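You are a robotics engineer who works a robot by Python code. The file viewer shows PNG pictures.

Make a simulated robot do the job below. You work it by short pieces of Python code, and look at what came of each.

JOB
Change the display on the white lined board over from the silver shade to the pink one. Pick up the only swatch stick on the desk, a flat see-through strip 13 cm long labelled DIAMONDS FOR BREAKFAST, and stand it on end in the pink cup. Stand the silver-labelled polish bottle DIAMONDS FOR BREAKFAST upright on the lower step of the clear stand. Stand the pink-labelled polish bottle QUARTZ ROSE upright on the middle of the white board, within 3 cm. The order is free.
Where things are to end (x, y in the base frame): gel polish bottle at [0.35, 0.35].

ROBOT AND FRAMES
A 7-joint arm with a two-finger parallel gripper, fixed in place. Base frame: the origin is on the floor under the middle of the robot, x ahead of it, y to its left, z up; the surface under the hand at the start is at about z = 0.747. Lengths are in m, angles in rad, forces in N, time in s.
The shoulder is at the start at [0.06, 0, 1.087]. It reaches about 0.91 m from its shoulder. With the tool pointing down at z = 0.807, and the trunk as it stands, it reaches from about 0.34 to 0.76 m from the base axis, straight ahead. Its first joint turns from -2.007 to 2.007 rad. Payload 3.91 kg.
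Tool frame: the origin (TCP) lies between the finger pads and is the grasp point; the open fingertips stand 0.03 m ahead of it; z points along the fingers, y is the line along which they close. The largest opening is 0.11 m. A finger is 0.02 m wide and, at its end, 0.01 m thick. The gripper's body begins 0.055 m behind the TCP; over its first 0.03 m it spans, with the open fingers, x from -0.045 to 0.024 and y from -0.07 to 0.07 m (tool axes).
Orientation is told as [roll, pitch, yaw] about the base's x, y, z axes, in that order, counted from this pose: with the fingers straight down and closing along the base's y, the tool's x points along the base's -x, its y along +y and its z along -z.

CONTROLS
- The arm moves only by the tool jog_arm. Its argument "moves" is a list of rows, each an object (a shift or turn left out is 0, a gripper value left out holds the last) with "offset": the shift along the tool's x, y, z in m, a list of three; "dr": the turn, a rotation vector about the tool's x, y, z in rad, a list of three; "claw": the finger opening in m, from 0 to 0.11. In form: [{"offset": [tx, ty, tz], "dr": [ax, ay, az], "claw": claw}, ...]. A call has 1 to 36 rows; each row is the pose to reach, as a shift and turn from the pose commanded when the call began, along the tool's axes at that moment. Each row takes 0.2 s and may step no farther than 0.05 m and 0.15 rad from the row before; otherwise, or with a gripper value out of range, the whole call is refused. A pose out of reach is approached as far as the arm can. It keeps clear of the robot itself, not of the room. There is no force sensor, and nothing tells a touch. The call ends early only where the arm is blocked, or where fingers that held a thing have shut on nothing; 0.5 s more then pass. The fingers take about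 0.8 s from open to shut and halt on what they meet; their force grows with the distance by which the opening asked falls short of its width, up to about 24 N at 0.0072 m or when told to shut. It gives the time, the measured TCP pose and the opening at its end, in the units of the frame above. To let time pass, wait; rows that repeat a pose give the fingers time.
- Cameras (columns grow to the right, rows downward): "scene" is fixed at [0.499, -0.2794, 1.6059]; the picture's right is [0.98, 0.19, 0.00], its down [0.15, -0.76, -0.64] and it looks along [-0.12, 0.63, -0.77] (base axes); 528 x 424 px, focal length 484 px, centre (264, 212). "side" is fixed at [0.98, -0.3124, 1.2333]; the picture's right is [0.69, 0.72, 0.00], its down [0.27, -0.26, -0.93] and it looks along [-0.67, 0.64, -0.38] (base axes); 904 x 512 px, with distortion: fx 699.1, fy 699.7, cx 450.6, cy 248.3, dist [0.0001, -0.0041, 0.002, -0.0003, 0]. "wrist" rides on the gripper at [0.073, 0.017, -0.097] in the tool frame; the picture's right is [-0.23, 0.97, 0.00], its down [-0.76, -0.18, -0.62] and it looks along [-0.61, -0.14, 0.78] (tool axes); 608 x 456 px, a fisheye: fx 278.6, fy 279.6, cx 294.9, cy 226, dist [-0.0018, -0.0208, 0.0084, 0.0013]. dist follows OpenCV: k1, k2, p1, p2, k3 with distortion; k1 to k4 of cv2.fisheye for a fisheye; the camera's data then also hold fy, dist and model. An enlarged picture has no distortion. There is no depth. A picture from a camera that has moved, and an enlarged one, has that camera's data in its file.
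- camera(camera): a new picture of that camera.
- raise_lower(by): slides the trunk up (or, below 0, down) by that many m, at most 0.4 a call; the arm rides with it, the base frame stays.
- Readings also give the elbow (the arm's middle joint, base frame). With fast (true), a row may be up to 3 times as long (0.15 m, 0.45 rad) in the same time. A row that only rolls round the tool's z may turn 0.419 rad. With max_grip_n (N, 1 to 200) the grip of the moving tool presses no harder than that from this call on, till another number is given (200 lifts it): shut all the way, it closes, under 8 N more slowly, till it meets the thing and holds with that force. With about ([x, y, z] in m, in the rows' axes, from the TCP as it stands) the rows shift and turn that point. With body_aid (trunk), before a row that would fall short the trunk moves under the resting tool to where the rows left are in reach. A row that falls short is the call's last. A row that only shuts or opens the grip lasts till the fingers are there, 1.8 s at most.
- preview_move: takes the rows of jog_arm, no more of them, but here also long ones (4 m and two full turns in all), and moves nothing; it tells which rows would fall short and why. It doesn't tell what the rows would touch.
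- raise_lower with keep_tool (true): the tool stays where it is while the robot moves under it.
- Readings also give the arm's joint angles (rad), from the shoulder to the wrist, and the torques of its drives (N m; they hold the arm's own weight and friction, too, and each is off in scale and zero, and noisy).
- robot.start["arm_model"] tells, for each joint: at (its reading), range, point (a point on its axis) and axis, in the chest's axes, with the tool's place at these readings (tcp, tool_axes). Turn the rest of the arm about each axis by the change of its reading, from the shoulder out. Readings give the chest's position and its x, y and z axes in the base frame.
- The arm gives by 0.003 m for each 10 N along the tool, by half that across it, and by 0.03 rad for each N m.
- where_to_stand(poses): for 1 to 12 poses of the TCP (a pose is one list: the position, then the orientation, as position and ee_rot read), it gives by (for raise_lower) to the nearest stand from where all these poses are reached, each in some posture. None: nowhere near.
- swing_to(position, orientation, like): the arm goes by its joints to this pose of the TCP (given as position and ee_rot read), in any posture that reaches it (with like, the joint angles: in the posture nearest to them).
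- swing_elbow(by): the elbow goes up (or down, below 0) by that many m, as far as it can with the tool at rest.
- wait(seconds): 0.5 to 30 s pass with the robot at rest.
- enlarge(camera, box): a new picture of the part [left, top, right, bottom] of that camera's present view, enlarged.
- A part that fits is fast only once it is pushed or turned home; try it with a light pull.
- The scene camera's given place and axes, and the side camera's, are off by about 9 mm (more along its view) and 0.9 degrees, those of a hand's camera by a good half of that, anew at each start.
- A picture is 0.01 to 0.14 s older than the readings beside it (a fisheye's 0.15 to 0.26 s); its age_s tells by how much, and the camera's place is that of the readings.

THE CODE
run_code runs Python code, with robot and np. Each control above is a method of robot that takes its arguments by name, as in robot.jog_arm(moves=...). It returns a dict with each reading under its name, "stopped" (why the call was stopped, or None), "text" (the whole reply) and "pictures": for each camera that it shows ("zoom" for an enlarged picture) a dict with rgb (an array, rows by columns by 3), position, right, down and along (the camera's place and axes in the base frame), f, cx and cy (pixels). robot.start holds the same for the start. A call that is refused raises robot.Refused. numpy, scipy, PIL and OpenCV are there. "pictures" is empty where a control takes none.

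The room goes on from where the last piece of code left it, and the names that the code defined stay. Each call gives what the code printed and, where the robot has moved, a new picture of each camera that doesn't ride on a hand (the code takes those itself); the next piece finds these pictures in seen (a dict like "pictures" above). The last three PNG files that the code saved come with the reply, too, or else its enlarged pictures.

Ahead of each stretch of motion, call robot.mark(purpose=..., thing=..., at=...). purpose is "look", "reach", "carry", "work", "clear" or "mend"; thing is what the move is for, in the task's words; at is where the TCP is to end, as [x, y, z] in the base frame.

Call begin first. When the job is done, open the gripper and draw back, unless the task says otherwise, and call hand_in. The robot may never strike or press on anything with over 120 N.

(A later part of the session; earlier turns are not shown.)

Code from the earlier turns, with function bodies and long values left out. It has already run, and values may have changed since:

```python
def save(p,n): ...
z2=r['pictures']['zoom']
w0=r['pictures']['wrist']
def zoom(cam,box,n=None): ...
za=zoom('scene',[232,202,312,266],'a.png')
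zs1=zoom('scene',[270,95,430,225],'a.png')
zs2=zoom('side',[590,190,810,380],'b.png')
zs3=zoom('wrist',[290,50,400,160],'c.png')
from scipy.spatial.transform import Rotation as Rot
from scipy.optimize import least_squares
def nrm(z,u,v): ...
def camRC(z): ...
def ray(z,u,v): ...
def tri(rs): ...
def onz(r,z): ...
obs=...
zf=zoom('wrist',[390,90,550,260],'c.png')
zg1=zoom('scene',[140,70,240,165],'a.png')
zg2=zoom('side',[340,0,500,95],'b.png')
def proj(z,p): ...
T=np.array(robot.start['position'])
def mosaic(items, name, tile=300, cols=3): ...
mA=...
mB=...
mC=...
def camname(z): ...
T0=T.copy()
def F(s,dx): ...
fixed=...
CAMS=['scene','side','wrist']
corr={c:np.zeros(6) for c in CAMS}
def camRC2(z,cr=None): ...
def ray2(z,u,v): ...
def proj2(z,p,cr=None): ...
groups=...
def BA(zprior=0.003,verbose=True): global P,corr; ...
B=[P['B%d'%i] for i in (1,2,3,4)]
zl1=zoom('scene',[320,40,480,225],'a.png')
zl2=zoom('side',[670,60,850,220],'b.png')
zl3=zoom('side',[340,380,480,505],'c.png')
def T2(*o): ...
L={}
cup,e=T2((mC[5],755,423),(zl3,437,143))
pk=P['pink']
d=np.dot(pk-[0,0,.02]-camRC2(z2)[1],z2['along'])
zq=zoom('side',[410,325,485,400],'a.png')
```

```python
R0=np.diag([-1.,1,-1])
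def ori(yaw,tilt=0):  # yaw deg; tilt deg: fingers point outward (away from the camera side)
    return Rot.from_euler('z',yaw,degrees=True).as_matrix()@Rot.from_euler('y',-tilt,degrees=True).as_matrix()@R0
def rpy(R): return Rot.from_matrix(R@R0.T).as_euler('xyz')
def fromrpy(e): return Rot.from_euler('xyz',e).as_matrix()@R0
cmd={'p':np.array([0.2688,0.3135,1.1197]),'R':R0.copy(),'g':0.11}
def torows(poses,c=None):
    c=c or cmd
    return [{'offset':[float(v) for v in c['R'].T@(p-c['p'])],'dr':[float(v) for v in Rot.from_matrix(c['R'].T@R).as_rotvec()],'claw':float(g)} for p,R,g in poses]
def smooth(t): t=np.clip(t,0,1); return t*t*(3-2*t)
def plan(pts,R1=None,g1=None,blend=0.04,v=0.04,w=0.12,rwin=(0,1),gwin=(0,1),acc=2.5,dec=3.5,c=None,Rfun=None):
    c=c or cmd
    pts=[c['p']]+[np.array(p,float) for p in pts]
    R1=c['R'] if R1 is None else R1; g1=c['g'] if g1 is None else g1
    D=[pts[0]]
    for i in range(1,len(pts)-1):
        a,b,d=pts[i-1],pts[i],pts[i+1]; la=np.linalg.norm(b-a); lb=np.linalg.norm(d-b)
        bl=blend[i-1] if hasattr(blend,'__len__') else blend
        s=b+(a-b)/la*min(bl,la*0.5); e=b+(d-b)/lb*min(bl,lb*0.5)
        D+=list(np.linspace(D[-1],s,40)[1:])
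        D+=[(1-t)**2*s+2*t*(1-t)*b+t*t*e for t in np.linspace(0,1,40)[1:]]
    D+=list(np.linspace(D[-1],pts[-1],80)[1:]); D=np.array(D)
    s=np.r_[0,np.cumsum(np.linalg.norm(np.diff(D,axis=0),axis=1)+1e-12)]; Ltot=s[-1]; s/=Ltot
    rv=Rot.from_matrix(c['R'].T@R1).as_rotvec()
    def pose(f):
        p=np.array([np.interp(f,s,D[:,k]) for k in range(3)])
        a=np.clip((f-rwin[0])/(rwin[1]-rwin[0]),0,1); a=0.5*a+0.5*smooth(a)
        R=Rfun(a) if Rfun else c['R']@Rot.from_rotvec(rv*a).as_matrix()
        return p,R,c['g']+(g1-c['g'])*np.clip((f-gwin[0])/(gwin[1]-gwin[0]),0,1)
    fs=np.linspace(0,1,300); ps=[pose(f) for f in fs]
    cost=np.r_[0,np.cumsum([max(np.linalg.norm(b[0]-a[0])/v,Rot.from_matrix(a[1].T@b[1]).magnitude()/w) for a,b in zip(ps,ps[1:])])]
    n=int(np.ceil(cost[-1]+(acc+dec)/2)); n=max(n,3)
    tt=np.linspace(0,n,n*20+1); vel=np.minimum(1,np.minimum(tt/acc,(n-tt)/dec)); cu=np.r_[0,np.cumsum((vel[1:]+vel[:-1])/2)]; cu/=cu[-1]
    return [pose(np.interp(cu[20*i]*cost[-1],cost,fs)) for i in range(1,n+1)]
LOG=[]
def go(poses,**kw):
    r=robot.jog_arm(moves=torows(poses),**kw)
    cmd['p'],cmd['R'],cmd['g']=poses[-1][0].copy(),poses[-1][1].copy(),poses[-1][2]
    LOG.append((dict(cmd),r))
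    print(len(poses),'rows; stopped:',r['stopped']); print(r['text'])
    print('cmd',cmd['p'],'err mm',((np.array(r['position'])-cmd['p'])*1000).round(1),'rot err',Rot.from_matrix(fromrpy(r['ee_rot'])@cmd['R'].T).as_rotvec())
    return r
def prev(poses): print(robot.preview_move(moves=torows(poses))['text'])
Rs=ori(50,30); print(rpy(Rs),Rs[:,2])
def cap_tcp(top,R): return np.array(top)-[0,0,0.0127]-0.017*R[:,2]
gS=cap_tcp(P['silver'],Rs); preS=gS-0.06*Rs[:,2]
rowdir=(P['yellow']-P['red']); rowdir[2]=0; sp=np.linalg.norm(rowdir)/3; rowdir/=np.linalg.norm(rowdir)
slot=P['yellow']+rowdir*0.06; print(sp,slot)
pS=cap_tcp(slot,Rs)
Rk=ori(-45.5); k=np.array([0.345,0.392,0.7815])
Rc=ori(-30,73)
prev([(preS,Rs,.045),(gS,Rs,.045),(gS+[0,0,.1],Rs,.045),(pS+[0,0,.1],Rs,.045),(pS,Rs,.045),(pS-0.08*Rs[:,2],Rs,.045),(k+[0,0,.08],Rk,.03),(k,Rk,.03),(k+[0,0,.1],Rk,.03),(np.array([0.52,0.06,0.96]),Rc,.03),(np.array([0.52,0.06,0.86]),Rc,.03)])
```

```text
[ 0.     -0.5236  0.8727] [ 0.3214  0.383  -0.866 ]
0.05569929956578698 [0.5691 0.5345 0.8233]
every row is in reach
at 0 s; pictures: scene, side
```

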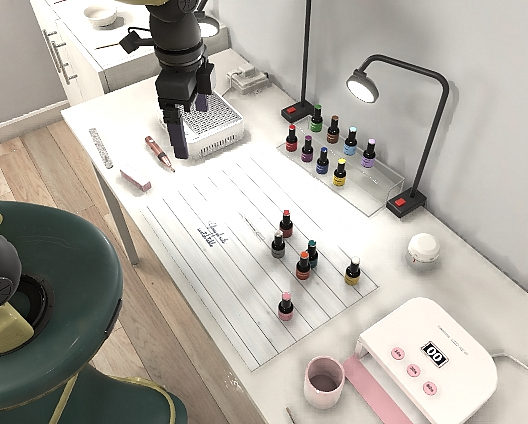

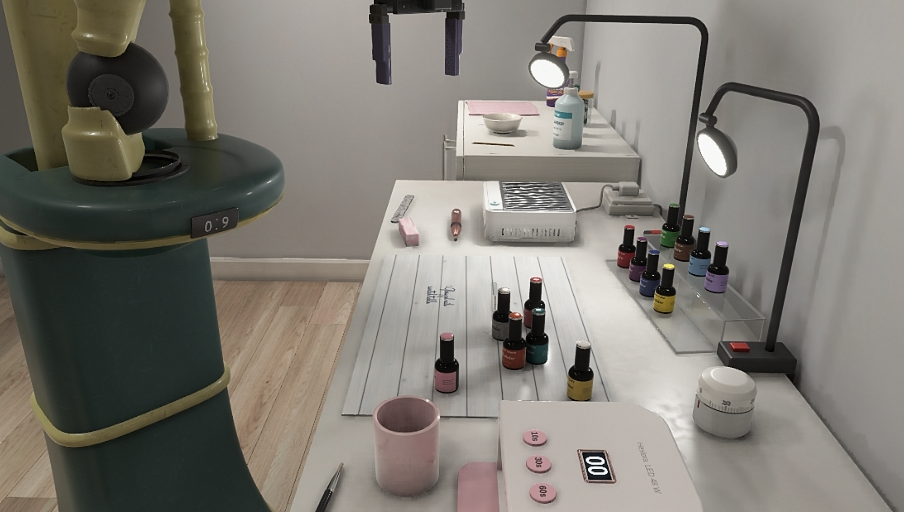

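```python
robot.mark(purpose='reach',thing='silver-labelled polish bottle DIAMONDS FOR BREAKFAST',at=[float(x) for x in gS])
ps=plan([preS-0.07*Rs[:,2],preS],Rs,0.046,blend=0.06,rwin=(0,.85),gwin=(0.1,.8))
r1=go(ps)
w1=robot.camera(camera='wrist')['pictures']['wrist']; save(w1,'a.png')
print(w1['position']-cmd['R']@np.array([.073,.017,-.097]))
def full(cam):
    return robot.start['pictures'][cam]
def zat(cam,p,h,n=None):
    if cam=='wrist':
        w=robot.camera(camera='wrist')['pictures']['wrist']; u,v=fish(w,p)
    else: u,v=proj2(full(cam),p)
    return zoom(cam,[int(u-h),int(v-h),int(u+h),int(v+h)],n)
def fish(w,p):
    R,C=camRC2(w); q=R.T@(np.array(p)-C); th=np.arctan2(np.hypot(q[0],q[1]),q[2]); k=w['dist']
    td=th*(1+k[0]*th**2+k[1]*th**4+k[2]*th**6+k[3]*th**8); a=q[:2]/np.hypot(q[0],q[1])
    return np.array([w['f']*td*a[0]+w['cx'],w['fy']*td*a[1]+w['cy']])
y1=zat('side',cmd['p']+0.025*Rs[:,2],45,'b.png')
y2=zat('scene',cmd['p']+0.025*Rs[:,2],36,'c.png')
```

```text
13 rows; stopped: None
time: 3.0
position: [0.3847, 0.3046, 0.8766]
ee_rot: [0.002, -0.525, 0.868]
finger_gap: 0.0459
joint angles: [-0.805, 0.7, -0.101, 2.351, -0.304, -0.447, 0.185]
joint torques: [0.19, -14.05, -0.73, -3.04, 0.03, -0.62, -0.01]
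elbow: [0.2577, 0.1963, 1.3598]
joints allow a turn about the tool's z of: [5.061, -4.712]
trunk travel left (down, up): [-0.672, 0.318]
chest position: [-0.0005, 0.0011, 1.0862]
chest axes: [[1.0, 0.0, -0.0002], [0.0, 1.0, -0.0002], [0.0002, 0.0002, 1.0]]
cmd [0.3852 0.3068 0.8766] err mm [-0.5 -2.2 -0. ] rot err [ 0.0022  0.0004 -0.0037]
[0.3842 0.3063 0.8759]
at 3 s; pictures: scene, side, a.png, b.png, c.png
```

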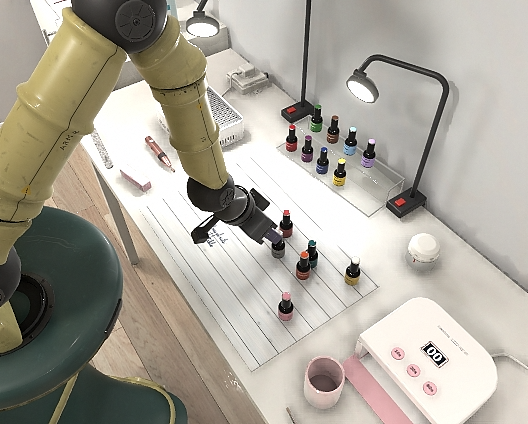

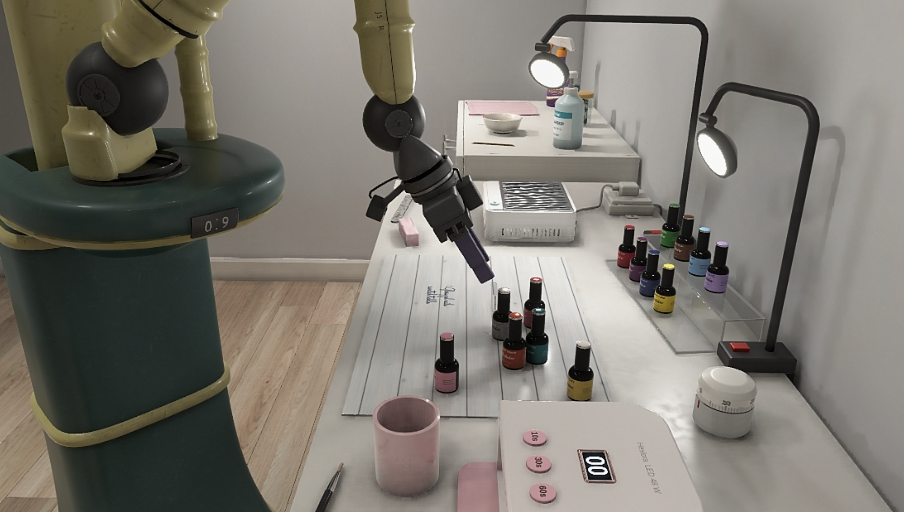

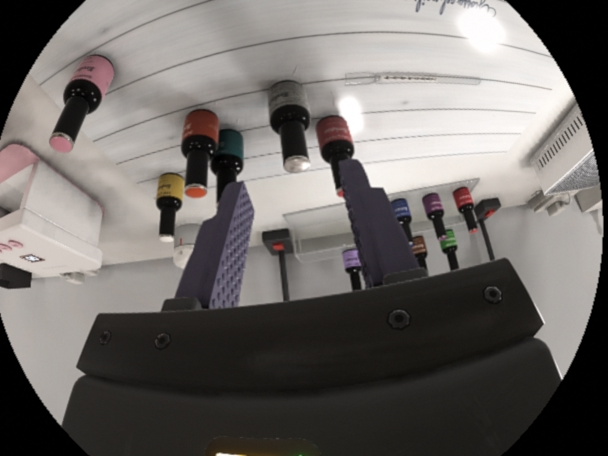

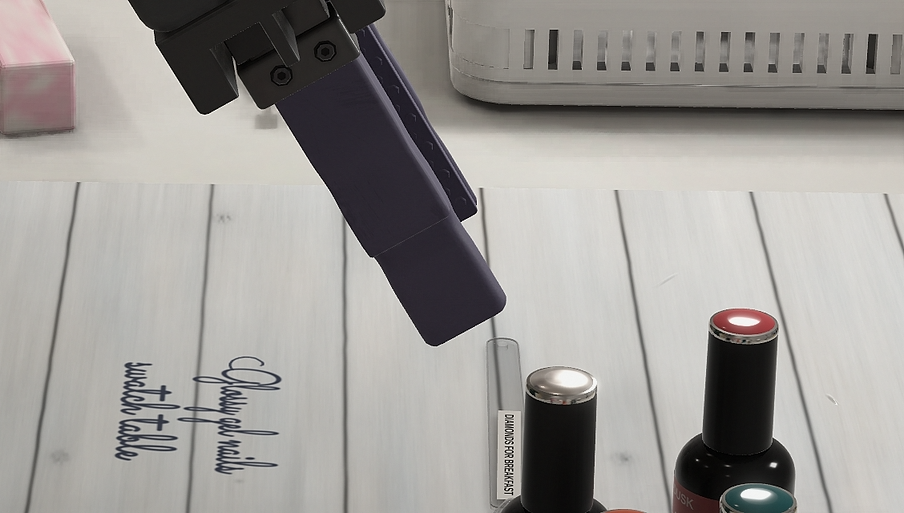

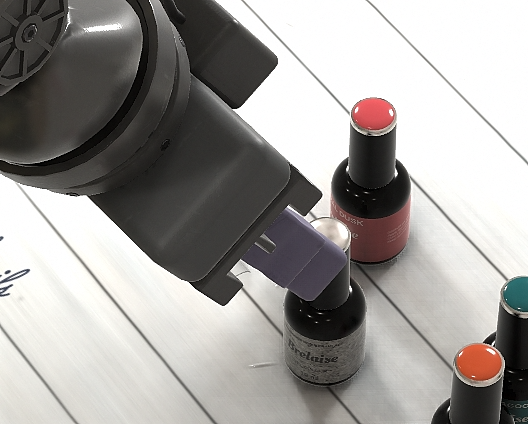

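```python
items=[]
for k in ['silver','orange','top','pink','red','S1','S2','B4','B2']:
    u,v=fish(w1,P[k]); items.append(('wrist',u,v,20))
mD=mosaic(items,'a.png')
for k,z in zip(['silver','orange','top','pink','red','S1','S2','B4','B2'],mD): print(k,proj2(z,P[k]))
y3=zoom('wrist',[215,70,385,225],'b.png')
y4=zoom('wrist',[335,30,495,130],'c.png')
def Ft(s,dx,p,R,g): return p+R@np.array([dx,s*g/2,0.03])
p1=w1['position']-cmd['R']@np.array([.073,.017,-.097])
for s in (-1,1):
    for dx in (-.01,.01): print(s,dx,[proj2(z,Ft(s,dx,p1,Rs,.046)).round(1) for z in (y1,y2,y3)])
```

```text
Traceback (most recent call last):
  File "code12", line 5, in <module>
    mD=mosaic(items,'a.png')
  File "code6", line 6, in mosaic
    z=zoom(cam,[int(u-h),int(v-h),int(u+h),int(v+h)])
  File "code2", line 4, in zoom
    z=robot.enlarge(camera=cam,box=list(box))['pictures']['zoom']
      ~~~~~~~~~~~~~^^^^^^^^^^^^^^^^^^^^^^^^^^
Refused: -65 is not a number from 0 to 608
at 3 s; pictures: 053_zoom.png, 054_zoom.png, 055_zoom.png
```

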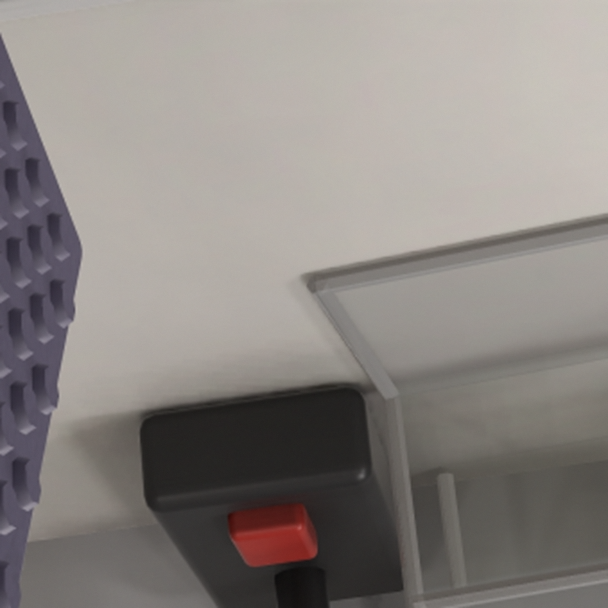

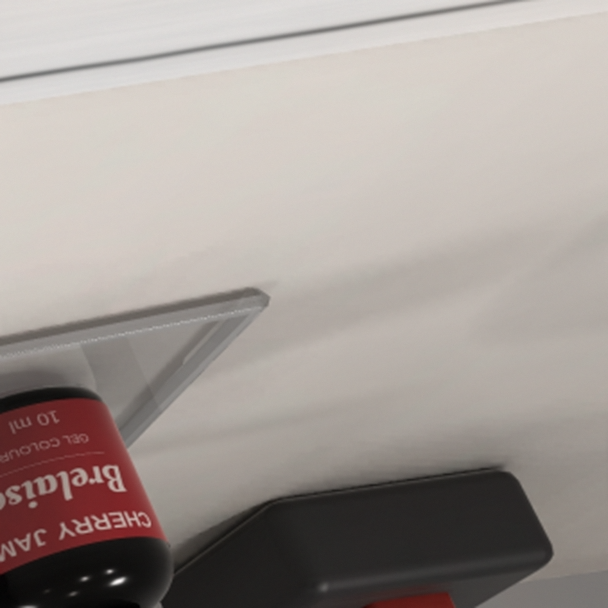

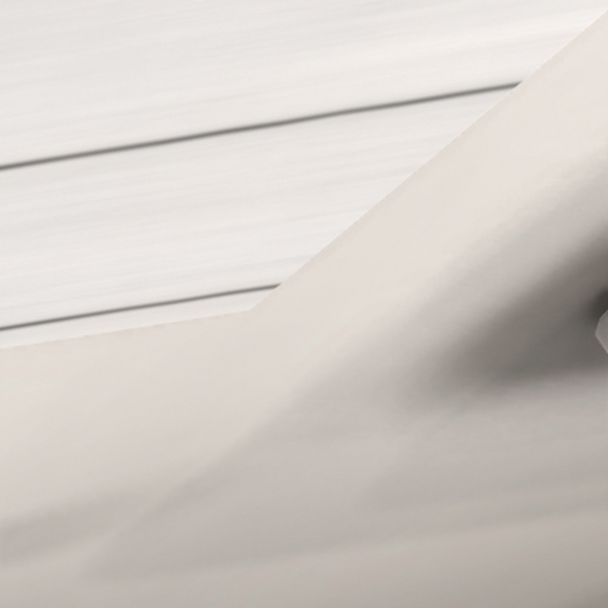

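```python
ks=['silver','orange','top','pink','red','S1','S2','B4']
mD=mosaic(items[:8],'a.png')
for k,z in zip(ks,mD): print(k,proj2(z,P[k]))
y3=zoom('wrist',[215,70,385,225],'b.png')
y4=zoom('wrist',[335,30,495,130],'c.png')
def Ft(s,dx,p,R,g): return p+R@np.array([dx,s*g/2,0.03])
p1=w1['position']-cmd['R']@np.array([.073,.017,-.097])
for s in (-1,1):
    for dx in (-.01,.01): print(s,dx,[proj2(z,Ft(s,dx,p1,Rs,.046)).round(1) for z in (y1,y2,y3)])
```

```text
silver [152.6307 151.8347]
orange [458.3971 155.5381]
top [758.0804 151.7971]
pink [172.2773 463.9542]
red [441.7064 450.6315]
S1 [752.2236 451.1124]
S2 [139.2239 756.9606]
B4 [434.0411 759.9569]
-1 -0.01 [array([510.7, 297.2]), array([335.1, 240.3]), array([164.7, 552.2])]
-1 0.01 [array([434.2, 338.8]), array([295.5, 285.1]), array([125.5, 452.3])]
1 -0.01 [array([486.2, 218.1]), array([247.1, 159. ]), array([433. , 502.1])]
1 0.01 [array([413.1, 258.1]), array([208.5, 202.8]), array([417.5, 392.3])]
at 3 s; pictures: a.png, b.png, c.png
```

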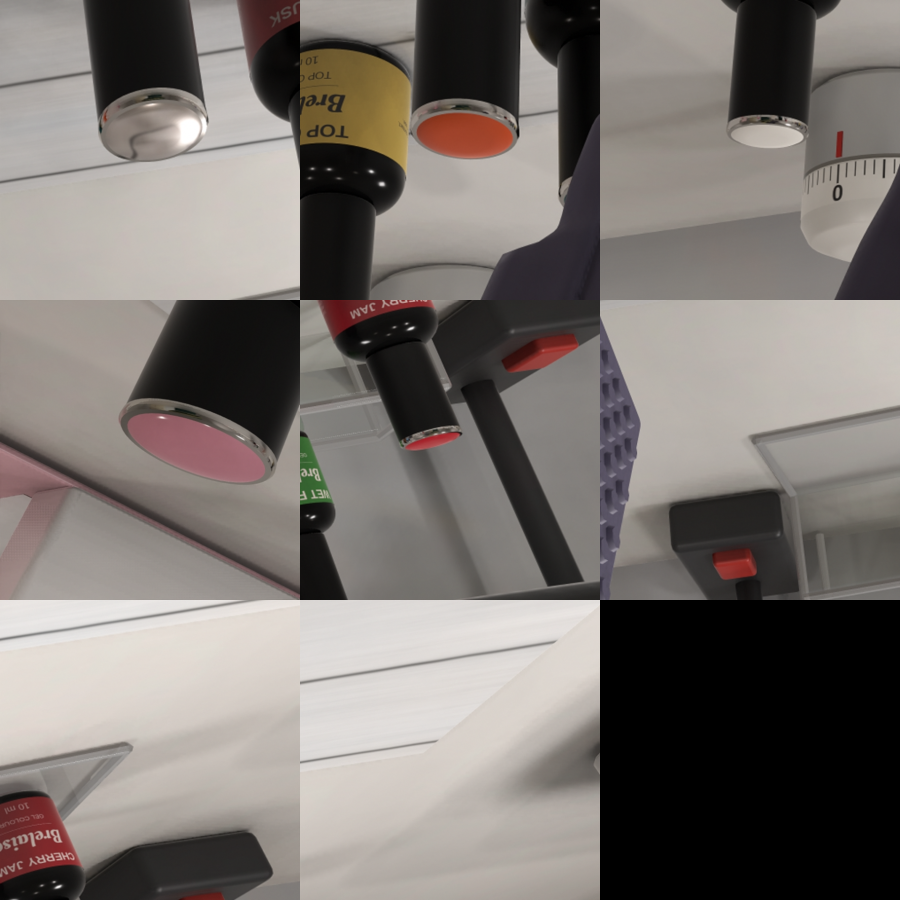

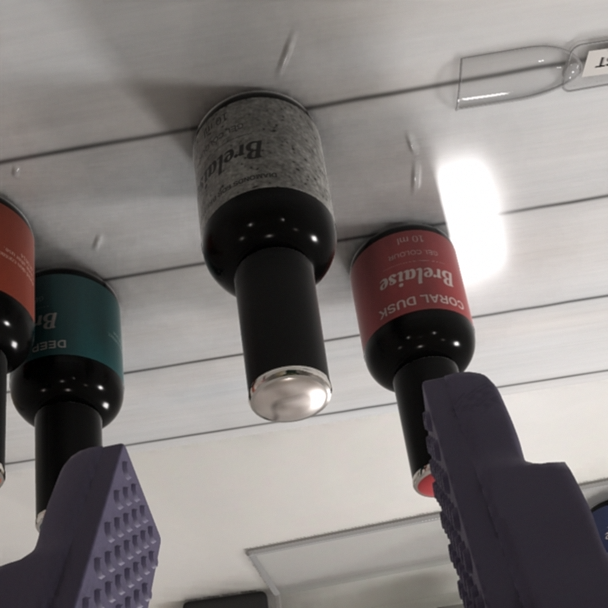

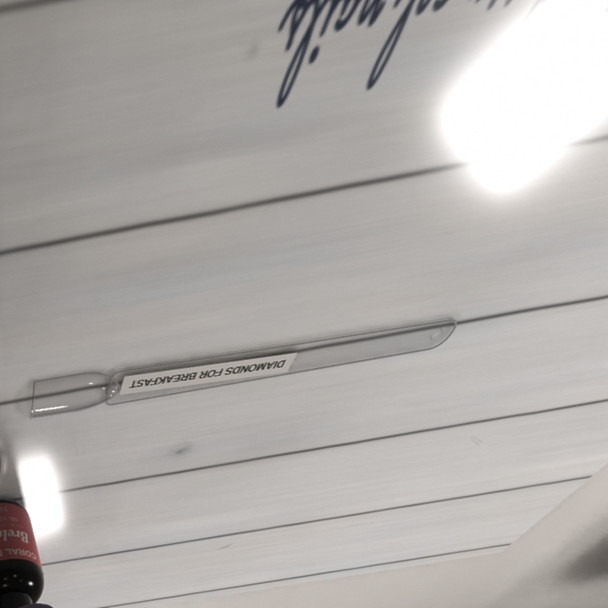

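```python
Rm=R0.T@camRC(w0)[0]; tm=np.array([.073,.0171,-.097])
stops=[w0,w1]
def stopof(z): return int(np.argmin([np.linalg.norm(np.array(z['position'])-w['position']) for w in stops]))
def toolpose(w):
    R,C=camRC(w); Rt=R@Rm.T; return C-Rt@tm,Rt
serr={}
def toolpose2(i,se=None):
    se=serr if se is None else se
    p,R=toolpose(stops[i]); e=se.get(i,np.zeros(6)); return p+e[3:],Rot.from_rotvec(e[:3]).as_matrix()@R
def camRC2(z,cr=None,se=None):
    cr=corr if cr is None else cr
    n=z.get('_n') or z.setdefault('_n',camname(z))
    if '_RC' not in z: z['_RC']=camRC(z)
    R,C=z['_RC']
    if n=='wrist':
        i=stopof(z)
        if np.linalg.norm(stops[i]['position']-C)<2e-4:
            p,Rt=toolpose2(i,se); R=Rt@Rm; C=p+Rt@tm
    c=cr[n]
    return R@Rot.from_rotvec(c[:3]).as_matrix(), C+R@c[3:]
for k,z,uv in zip(ks,mD,[(154,131),(465,134),(767.5,134),(198,445),(433,440),(752,439),(131,748),(424,753)]): obs[k].append((z,)+uv)
obs['l1']=[(zs3,367,299),(za,73,103),(y4,298,352.5)]
obs['l2']=[(zs3,380,308),(za,88,94),(y4,289,372)]
obs['l3']=[(zs3,272,422),(za,151,205),(y4,124,376)]
obs['l4']=[(zs3,283,431),(za,167,196),(y4,120,395)]
groups.append(['l1','l2','l3','l4'])
# finger corners: (stop, gap, side, tool-x sign, pic,u,v)
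FO=[(0,.11,1,1,zg2,586.5,402.5),(0,.11,1,-1,zg2,640,409),(0,.11,-1,-1,zg2,298.5,455),(0,.11,1,1,zg1,291,183.5),(0,.11,1,-1,zg1,341,188),
(0,.11,-1,1,mB[0],122,105),(0,.11,-1,-1,mB[0],190,226),(0,.11,1,1,mB[1],433,95),(0,.11,1,-1,mB[1],427,243),
(1,.046,-1,1,y3,123,444),(1,.046,-1,-1,y3,160,537),(1,.046,1,1,y3,423,381),(1,.046,1,-1,y1,479,212)]
fg=np.zeros(3)
def BA(verbose=True,show=None):
    global corr,P,serr,fg
    keys=list(obs); ns=len(stops); o=21+6*ns
    x0=[np.concatenate([corr[c] for c in CAMS]),fg]+[serr.get(i,np.zeros(6)) for i in range(ns)]
    for k in keys:
        rs=[ray2(*q) for q in obs[k]]
        x0.append(tri(rs)[0] if len(rs)>1 else onz(rs[0],0.749))
    x0=np.concatenate(x0)
    def unpack(x): return {c:x[6*i:6*i+6] for i,c in enumerate(CAMS)},x[18:21],{i:x[21+6*i:27+6*i] for i in range(ns)},{k:x[o+3*i:o+3+3*i] for i,k in enumerate(keys)}
    def allerr(x):
        cr,f,se,Pp=unpack(x); cache={}
        def err(z,p,u,v):
            key=tuple(z['position'])
            if key not in cache: cache[key]=camRC2(z,cr,se)
            R,C=cache[key]; q=R.T@(p-C); return (q[:2]/q[2]-nrm(z,u,v))*q[2]*q[2]/np.linalg.norm(q)
        E={k:[err(z,Pp[k],u,v) for z,u,v in obs[k]] for k in keys}
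        tp=[toolpose2(i,se) for i in range(ns)]
        EF=[err(z,tp[i][0]+tp[i][1]@np.array([sx*(.01+f[0]),s*(g/2+f[1]),.03+f[2]]),u,v) for i,g,s,sx,z,u,v in FO]
        return E,EF
    def res(x):
        cr,f,se,Pp=unpack(x); r=[]
        for c in CAMS:
            s=0.55 if c=='wrist' else 1
            r+=list(cr[c][:3]/(0.010*s)); r+=list(cr[c][3:]/(np.array([.005,.005,.009])*s))
        r+=list(f/np.array([.001,.001,.0005]))
        for i in se: r+=list(se[i][:3]/.002)+list(se[i][3:]/.0006)
        E,EF=allerr(x)
        for k in keys:
            for e in E[k]: r+=list(e/.0004)
        for e in EF: r+=list(e/.0004)
        for g in groups:
            zs=np.array([Pp[k][2] for k in g]); r+=list((zs-zs.mean())/0.0003)
        return np.array(r)
    s=least_squares(res,x0,loss='soft_l1',x_scale=0.001,max_nfev=25)
    corr,fg,serr,P=unpack(s.x); E,EF=allerr(s.x)
    if verbose:
        for c in CAMS: print(c,np.degrees(corr[c][:3]).round(2),(corr[c][3:]*1000).round(1))
        print('fg',fg,'serr',serr)
        for k in (show or keys): print(k,P[k],[round(float(np.linalg.norm(e))*1000,1) for e in E[k]])
        print([round(float(np.linalg.norm(e))*1000,1) for e in EF])
        cov=np.linalg.inv(s.jac.T@s.jac); i=keys.index('silver'); print('sd',np.sqrt(np.diag(cov))[o+3*i:o+3+3*i])
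BA()
print(toolpose2(1)[0],cmd['p'],Rot.from_matrix(toolpose2(1)[1]@cmd['R'].T).as_rotvec())
```

```text
scene [ 0.91 -0.17  1.06] [ 5.8 -5.1 -2.7]
side [ 0.28  0.53 -0.19] [-3.5  4.8  0.1]
wrist [-0.07  0.28 -0.36] [-0.2 -1.2  6.2]
fg [-0.0002  0.0012 -0.    ] serr {0: array([-0.0001,  0.0016,  0.0004, -0.0004,  0.0002, -0.0005]), 1: array([ 0.0007, -0.0023,  0.0003,  0.0003, -0.0002,  0.0005])}
coral [0.4191 0.3961 0.8207] [0.3, 0.2, 0.1]
silver [0.4111 0.3374 0.8206] [0.1, 0.2, 0.1, 0.2]
teal [0.4829 0.3236 0.8206] [0.3, 0.3, 0.2]
orange [0.4709 0.2926 0.8205] [0.2, 0.1, 0.1, 0.2]
top [0.5726 0.2965 0.8204] [0.3, 0.2, 0.0, 0.4]
pink [0.4495 0.1927 0.8206] [0.1, 0.3, 0.5, 0.3]
red [0.3903 0.6789 0.8211] [0.1, 0.2, 0.4, 0.1]
plum [0.4357 0.6453 0.8212] [0.1, 0.0, 0.1]
blue [0.4789 0.6086 0.8212] [0.1, 0.3, 0.5]
yellow [0.5241 0.5749 0.8212] [0.1, 0.1]
green [0.4487 0.7121 0.8672] [0.0, 0.4, 0.2]
brown [0.4947 0.6755 0.8673] [0.3, 0.2, 0.1]
sky [0.5397 0.639  0.8673] [0.3, 0.3]
lilac [0.5857 0.6029 0.8674] [0.3, 0.2]
B1 [0.0661 0.4068 0.7488] [0.3, 0.3]
B2 [0.4058 0.0668 0.7487] [0.2, 0.1, 0.2]
B3 [0.6321 0.2919 0.7487] [0.0]
B4 [0.293  0.6332 0.7487] [0.1, 0.1, 0.1]
S1 [0.6011 0.4755 0.7481] [0.2, 0.2, 0.1, 0.5]
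S2 [0.3502 0.6756 0.7482] [0.1, 0.1, 0.0, 0.0]
l1 [0.3144 0.4231 0.7501] [0.1, 0.1, 0.1]
l2 [0.3187 0.4278 0.7501] [0.4, 0.2, 0.0]
l3 [0.3505 0.3835 0.7501] [0.5, 0.5, 0.2]
l4 [0.355  0.388  0.7501] [0.1, 0.2, 0.1]
[0.3, 0.2, 0.2, 0.4, 0.2, 0.2, 0.3, 0.2, 0.1, 0.3, 0.4, 0.0, 0.6]
sd [0.0007 0.0007 0.0011]
[0.3846 0.306  0.8763] [0.3852 0.3068 0.8766] [ 0.0015  0.0001 -0.0001]
at 3 s; pictures: none, as the robot has not moved
```

```python
cmd['p']=toolpose2(1)[0].copy()
gS=cap_tcp(P['silver'],Rs)
robot.mark(purpose='reach',thing='silver-labelled polish bottle DIAMONDS FOR BREAKFAST',at=[float(x) for x in gS])
ps=plan([gS],v=0.025,acc=1.5,dec=2.5)+[(gS,Rs,0.0)]
r=go(ps,max_grip_n=14)
w2=robot.camera(camera='wrist')['pictures']['wrist']
print(toolpose(w2)[0])
y1=zat('side',gS-[0,0,.02],55,'a.png')
y3=zoom('wrist',[205,100,385,280],'b.png')
```

```text
6 rows; stopped: None
time: 5.7
position: [0.4066, 0.3318, 0.8216]
ee_rot: [0.003, -0.522, 0.869]
finger_gap: 0.0169
joint angles: [-0.812, 0.873, -0.096, 2.21, -0.274, -0.476, 0.18]
joint torques: [-0.54, -15.26, -0.84, -2.46, 0.03, -0.66, -0.03]
elbow: [0.2832, 0.2307, 1.3089]
joints allow a turn about the tool's z of: [5.061, -4.712]
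trunk travel left (down, up): [-0.672, 0.318]
chest position: [-0.0005, 0.001, 1.0862]
chest axes: [[1.0, 0.0, -0.0002], [0.0, 1.0, -0.0002], [0.0002, 0.0002, 1.0]]
cmd [0.4056 0.3309 0.8226] err mm [ 1.   0.9 -1. ] rot err [ 0.0005  0.003  -0.0022]
[0.4071 0.3311 0.8228]
at 6 s; pictures: scene, side, a.png, b.png
```

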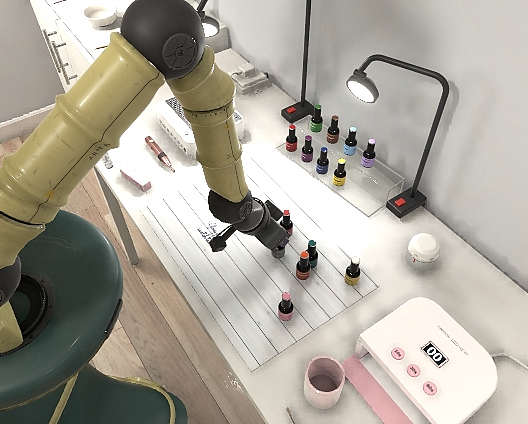

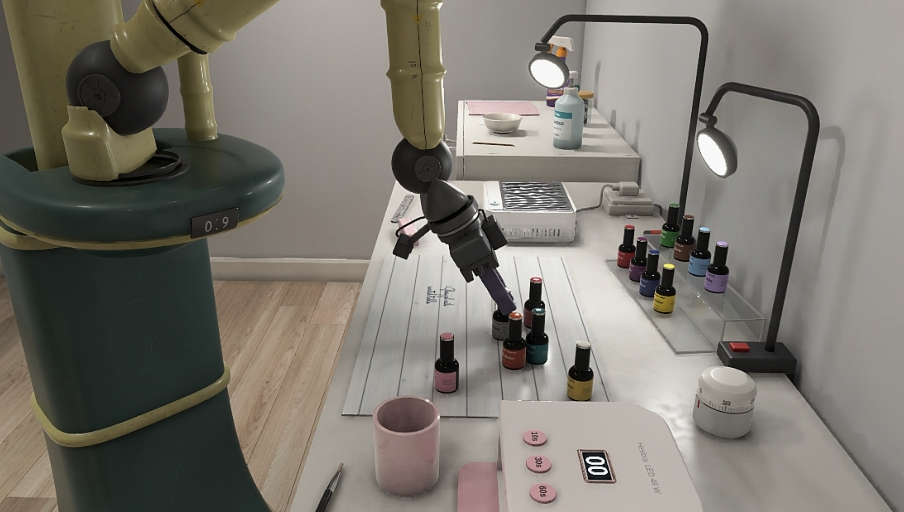

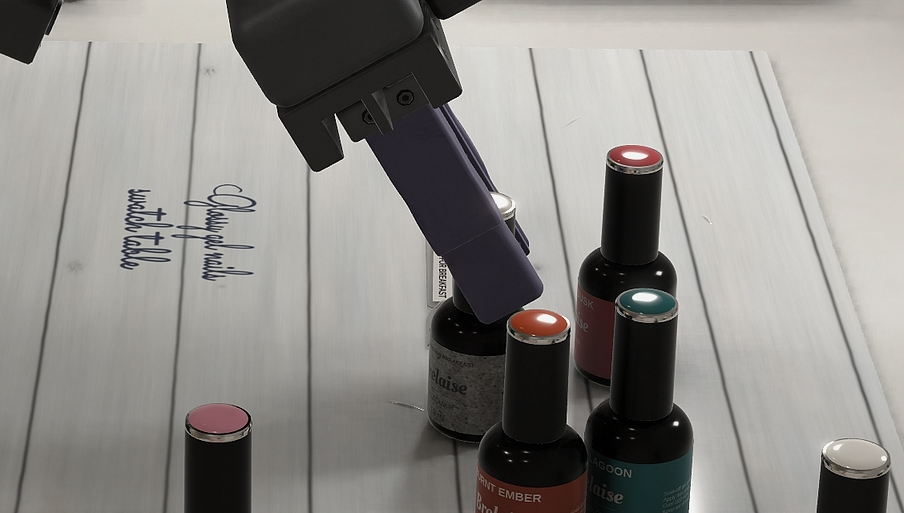

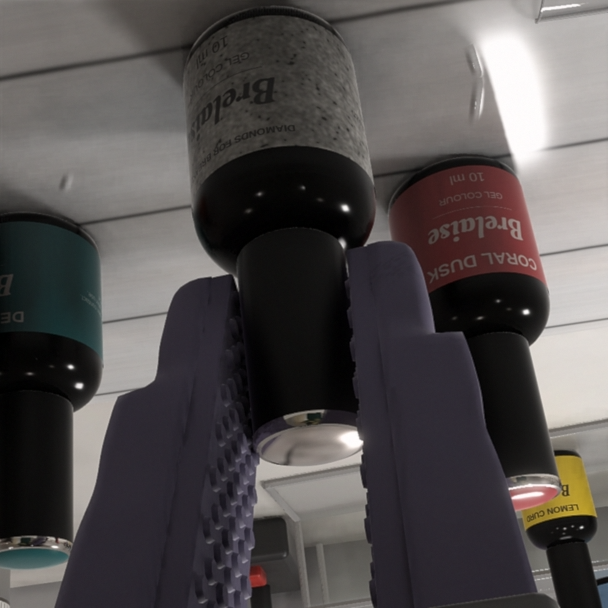

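```python
rowdir=(P['yellow']-P['red']); rowdir[2]=0; rowdir/=np.linalg.norm(rowdir)
mid=np.mean([P[k] for k in ('red','plum','blue','yellow')],0)
slot=mid+rowdir*(np.dot(P['yellow']-mid,rowdir)+0.058)
pS=cap_tcp(slot,Rs)-[0,0,0.0003]; print(slot,pS)
d=pS-gS; d[2]=0; d/=np.linalg.norm(d)
ps=plan([gS+[0,0,.10],gS+d*0.10+[0,0,.10],pS+[0,0,.035],pS],blend=[.035,.04,.02],v=0.035,dec=4.5)
for p,R,g in ps:
    b=p-gS+P['silver']; print(b-P['silver'],round(np.linalg.norm((b-P['coral'])[:2]),3))
robot.mark(purpose='carry',thing='silver-labelled polish bottle DIAMONDS FOR BREAKFAST',at=[float(x) for x in pS])
r=go(ps)
w3=robot.camera(camera='wrist')['pictures']['wrist']
print(toolpose(w3)[0])
y1=zat('side',pS-[0,0,.03],60,'a.png')
y3=zoom('wrist',[205,100,385,280],'b.png')
y2=zat('scene',pS-[0,0,.04],45,'c.png')
```

```text
[0.5699 0.5394 0.8212] [0.5644 0.5329 0.8229]
[0.     0.     0.0067] 0.059
[0.     0.     0.0269] 0.059
[0.     0.     0.0588] 0.059
[0.005  0.0063 0.0905] 0.052
[0.0242 0.0308 0.1   ] 0.032
[0.045  0.0572 0.0996] 0.037
[0.0655 0.0833 0.0947] 0.063
[0.0852 0.1084 0.0844] 0.092
[0.1044 0.1328 0.0716] 0.122
[0.1236 0.1572 0.0588] 0.152
[0.1423 0.181  0.0463] 0.182
[0.1559 0.1982 0.0329] 0.203
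[0.1588 0.2019 0.0152] 0.208
[0.1588 0.2019 0.004 ] 0.208
[0.1588 0.2019 0.0003] 0.208
15 rows; stopped: stopped in row 6: the held thing left the tool; the commanded pose is now the measured one
time: 7.3
position: [0.4397, 0.3731, 0.9202]
ee_rot: [0.001, -0.52, 0.869]
finger_gap: 0.0001
joint angles: [-0.723, 0.667, 0.042, 2.054, -0.346, -0.101, 0.232]
joint torques: [-0.76, -14.52, 0.02, -5.69, 0.05, -0.59, -0.02]
elbow: [0.2591, 0.1792, 1.3725]
joints allow a turn about the tool's z of: [5.236, -4.538]
trunk travel left (down, up): [-0.672, 0.318]
chest position: [-0.0008, 0.0006, 1.0862]
chest axes: [[1.0, 0.0, 0.0001], [0.0, 1.0, 0.0003], [-0.0001, -0.0003, 1.0]]
stopped in row 6: the held thing left the tool; the commanded pose is now the measured one
cmd [0.5644 0.5329 0.8229] err mm [-124.7 -159.8   97.3] rot err [-0.0022  0.003  -0.0032]
[0.4397 0.3723 0.9219]
at 7 s; pictures: scene, side, a.png, b.png, c.png
```

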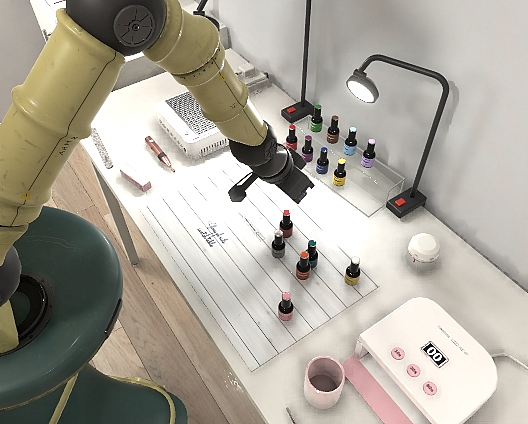

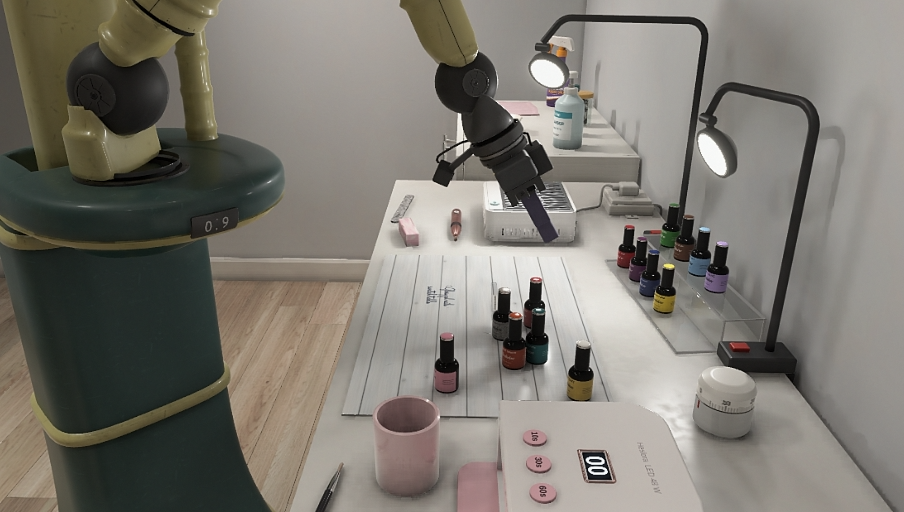

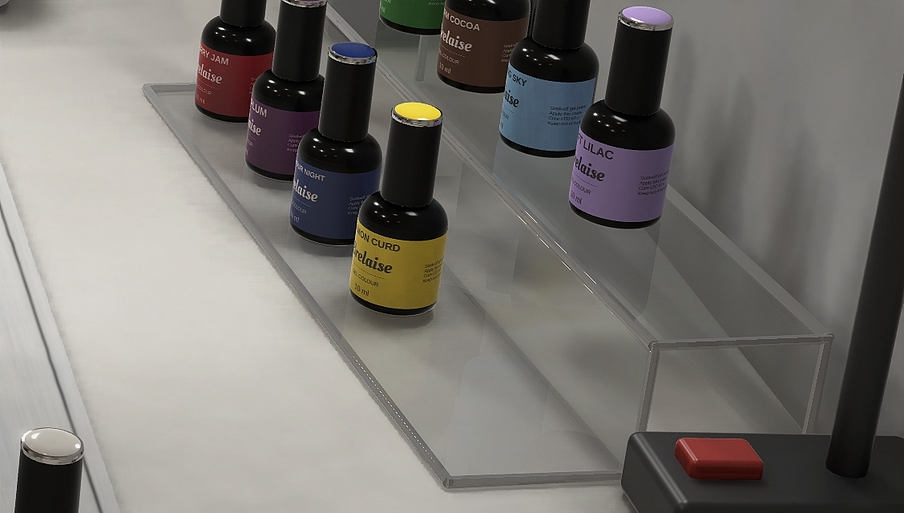

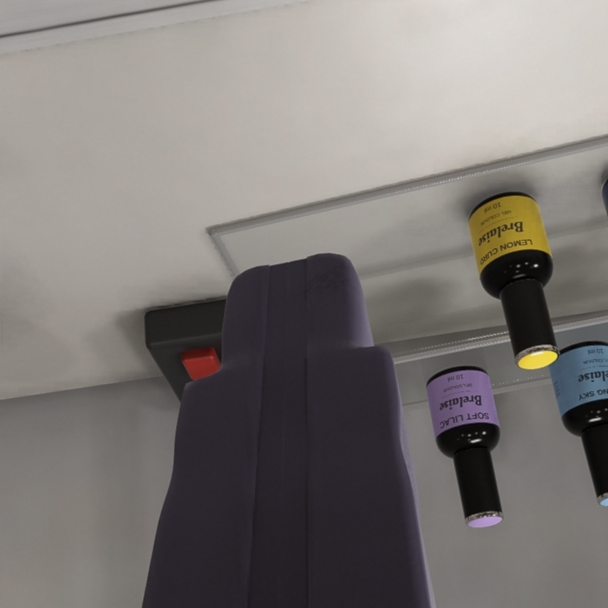

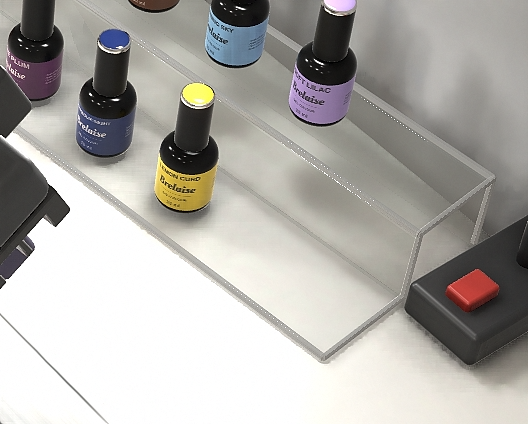

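```python
cmd['p'],cmd['R']=toolpose(w3); cmd['g']=0.0
y1=zat('side',P['silver']-[0,0,.035],42,'a.png')
y2=zoom('scene',[232,202,312,266],'b.png')
print(proj2(y1,P['silver']),proj2(y2,P['silver']))
save(w3,'c.png')
```

```text
[458.428  121.3784] [306.6777 204.8336]
at 7 s; pictures: a.png, b.png, c.png
```

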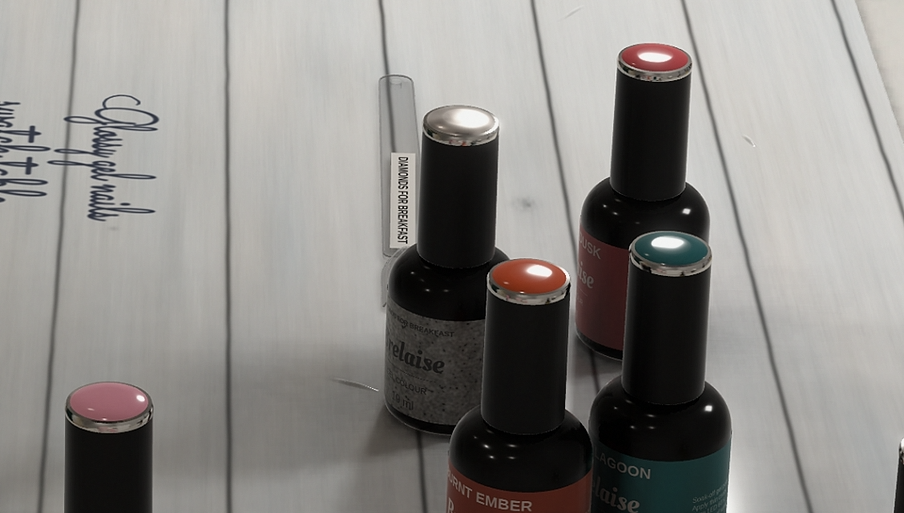

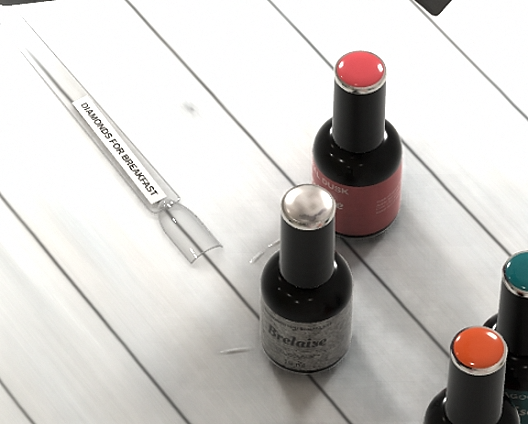

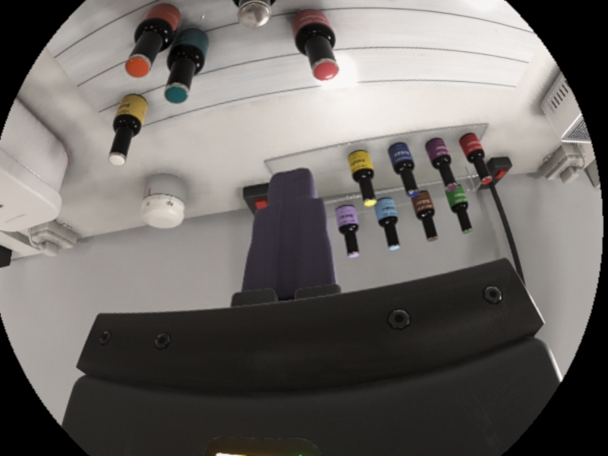

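```python
def go(poses,**kw):
    r=robot.jog_arm(moves=torows(poses),**kw)
    cmd['p'],cmd['R'],cmd['g']=poses[-1][0].copy(),poses[-1][1].copy(),poses[-1][2]
    w=robot.camera(camera='wrist')['pictures']['wrist']; r['w']=w
    tp,tR=toolpose(w)
    print(len(poses),'rows; stopped:',r['stopped'])
    for k in ('time','position','ee_rot','finger_gap','joint angles','joint torques','elbow'): print(' ',k,r[k])
    print('cmd',cmd['p'],'cam-based',tp,'err mm',((tp-cmd['p'])*1000).round(1),'rot err',Rot.from_matrix(tR@cmd['R'].T).as_rotvec())
    if r['stopped']: cmd['p'],cmd['R']=tp,tR
    LOG.append((dict(cmd),r))
    return r
sil,e=T2((y1,461,122),(y2,308,204)); print(sil,e)
def body_tcp(top,R): return np.array(top)-[0,0,0.0476]-0.017*R[:,2]
sil[2]=P['silver'][2]
gB=body_tcp(sil,Rs); print(gB)
robot.mark(purpose='mend',thing='silver-labelled polish bottle DIAMONDS FOR BREAKFAST',at=[float(x) for x in gB])
ps=plan([gB+[0,0,.10],gB],Rs,0.052,blend=0.03,v=0.025,gwin=(0,0.08),acc=2.5,dec=3)+[(gB,Rs,0.0)]
r=go(ps,max_grip_n=200)
y1=zat('side',gB,55,'a.png')
y3=zoom('wrist',[205,130,385,310],'b.png')
```

```text
[0.4114 0.338  0.8204] [0.0, 0.0]
[0.406  0.3315 0.7877]
11 rows; stopped: None
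  time 10.4
  position [0.4072, 0.335, 0.787]
  ee_rot [-0.001, -0.518, 0.869]
  finger_gap 0.0285
  joint angles [-0.817, 0.969, -0.094, 2.171, -0.237, -0.527, 0.154]
  joint torques [-0.3, -15.61, -0.76, -2.19, 0.01, -0.51, 0.01]
  elbow [0.2945, 0.2449, 1.2761]
cmd [0.406  0.3315 0.7877] cam-based [0.4066 0.3331 0.7871] err mm [ 0.6  1.6 -0.6] rot err [-0.0044  0.0017 -0.0049]
at 10 s; pictures: scene, side, a.png, b.png
```

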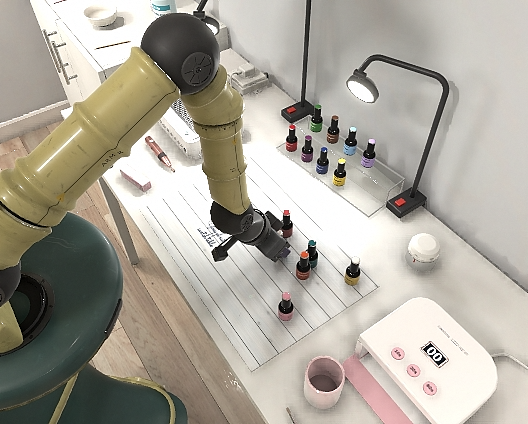

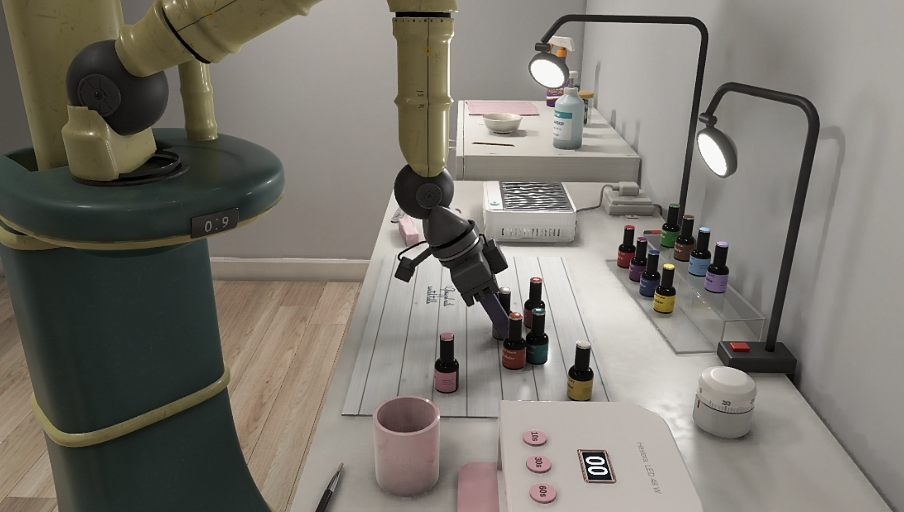

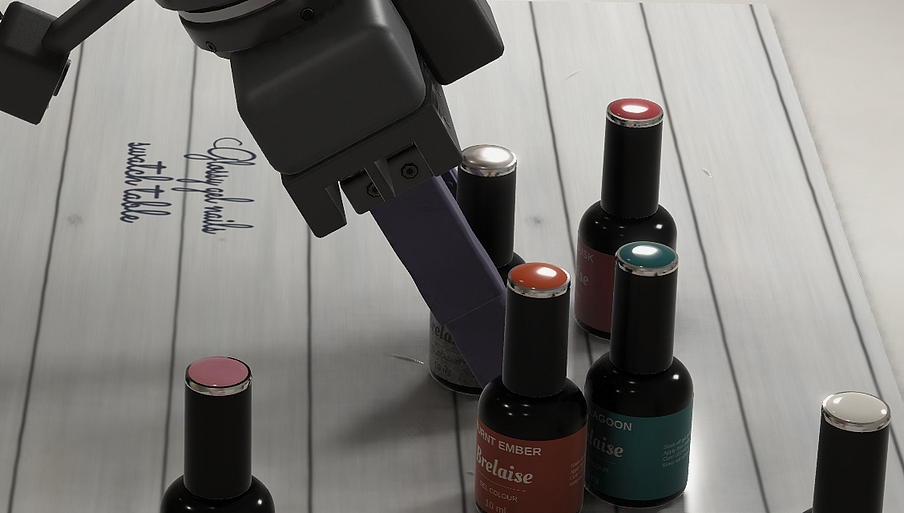

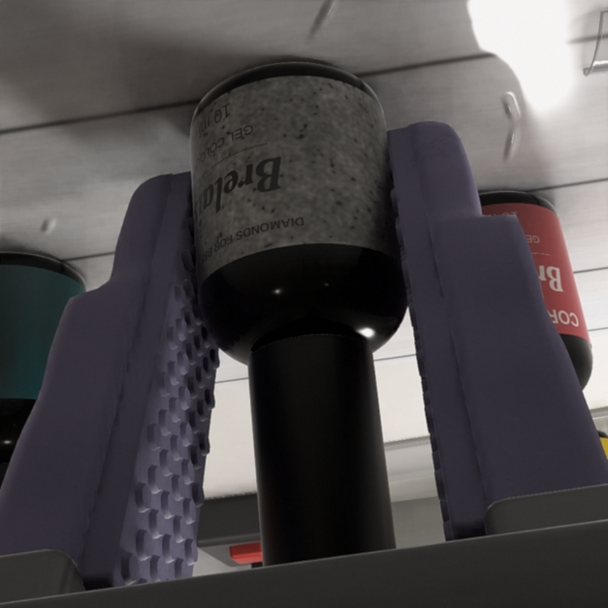

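```python
gB_real=toolpose(r['w'])[0]
slot=mid+rowdir*(np.dot(P['yellow']-mid,rowdir)+0.062)
pS=body_tcp(slot,Rs)
robot.mark(purpose='carry',thing='silver-labelled polish bottle DIAMONDS FOR BREAKFAST',at=[float(x) for x in pS])
r=go(plan([gB+[0,0,.015]],v=0.008,acc=2,dec=1.5))
y1=zat('side',gB,55,'a.png')
y3=zoom('wrist',[205,130,385,310],'b.png')
```

```text
4 rows; stopped: None
  time 11.7
  position [0.406, 0.3329, 0.8019]
  ee_rot [0.0, -0.518, 0.869]
  finger_gap 0.0285
  joint angles [-0.813, 0.927, -0.091, 2.19, -0.244, -0.504, 0.155]
  joint torques [0.42, -15.96, -0.31, -2.34, -0.11, -0.49, 0.02]
  elbow [0.2908, 0.2398, 1.2911]
cmd [0.406  0.3315 0.8027] cam-based [0.4058 0.3322 0.8029] err mm [-0.2  0.8  0.3] rot err [-0.0046  0.0036 -0.0016]
at 12 s; pictures: scene, side, a.png, b.png
```

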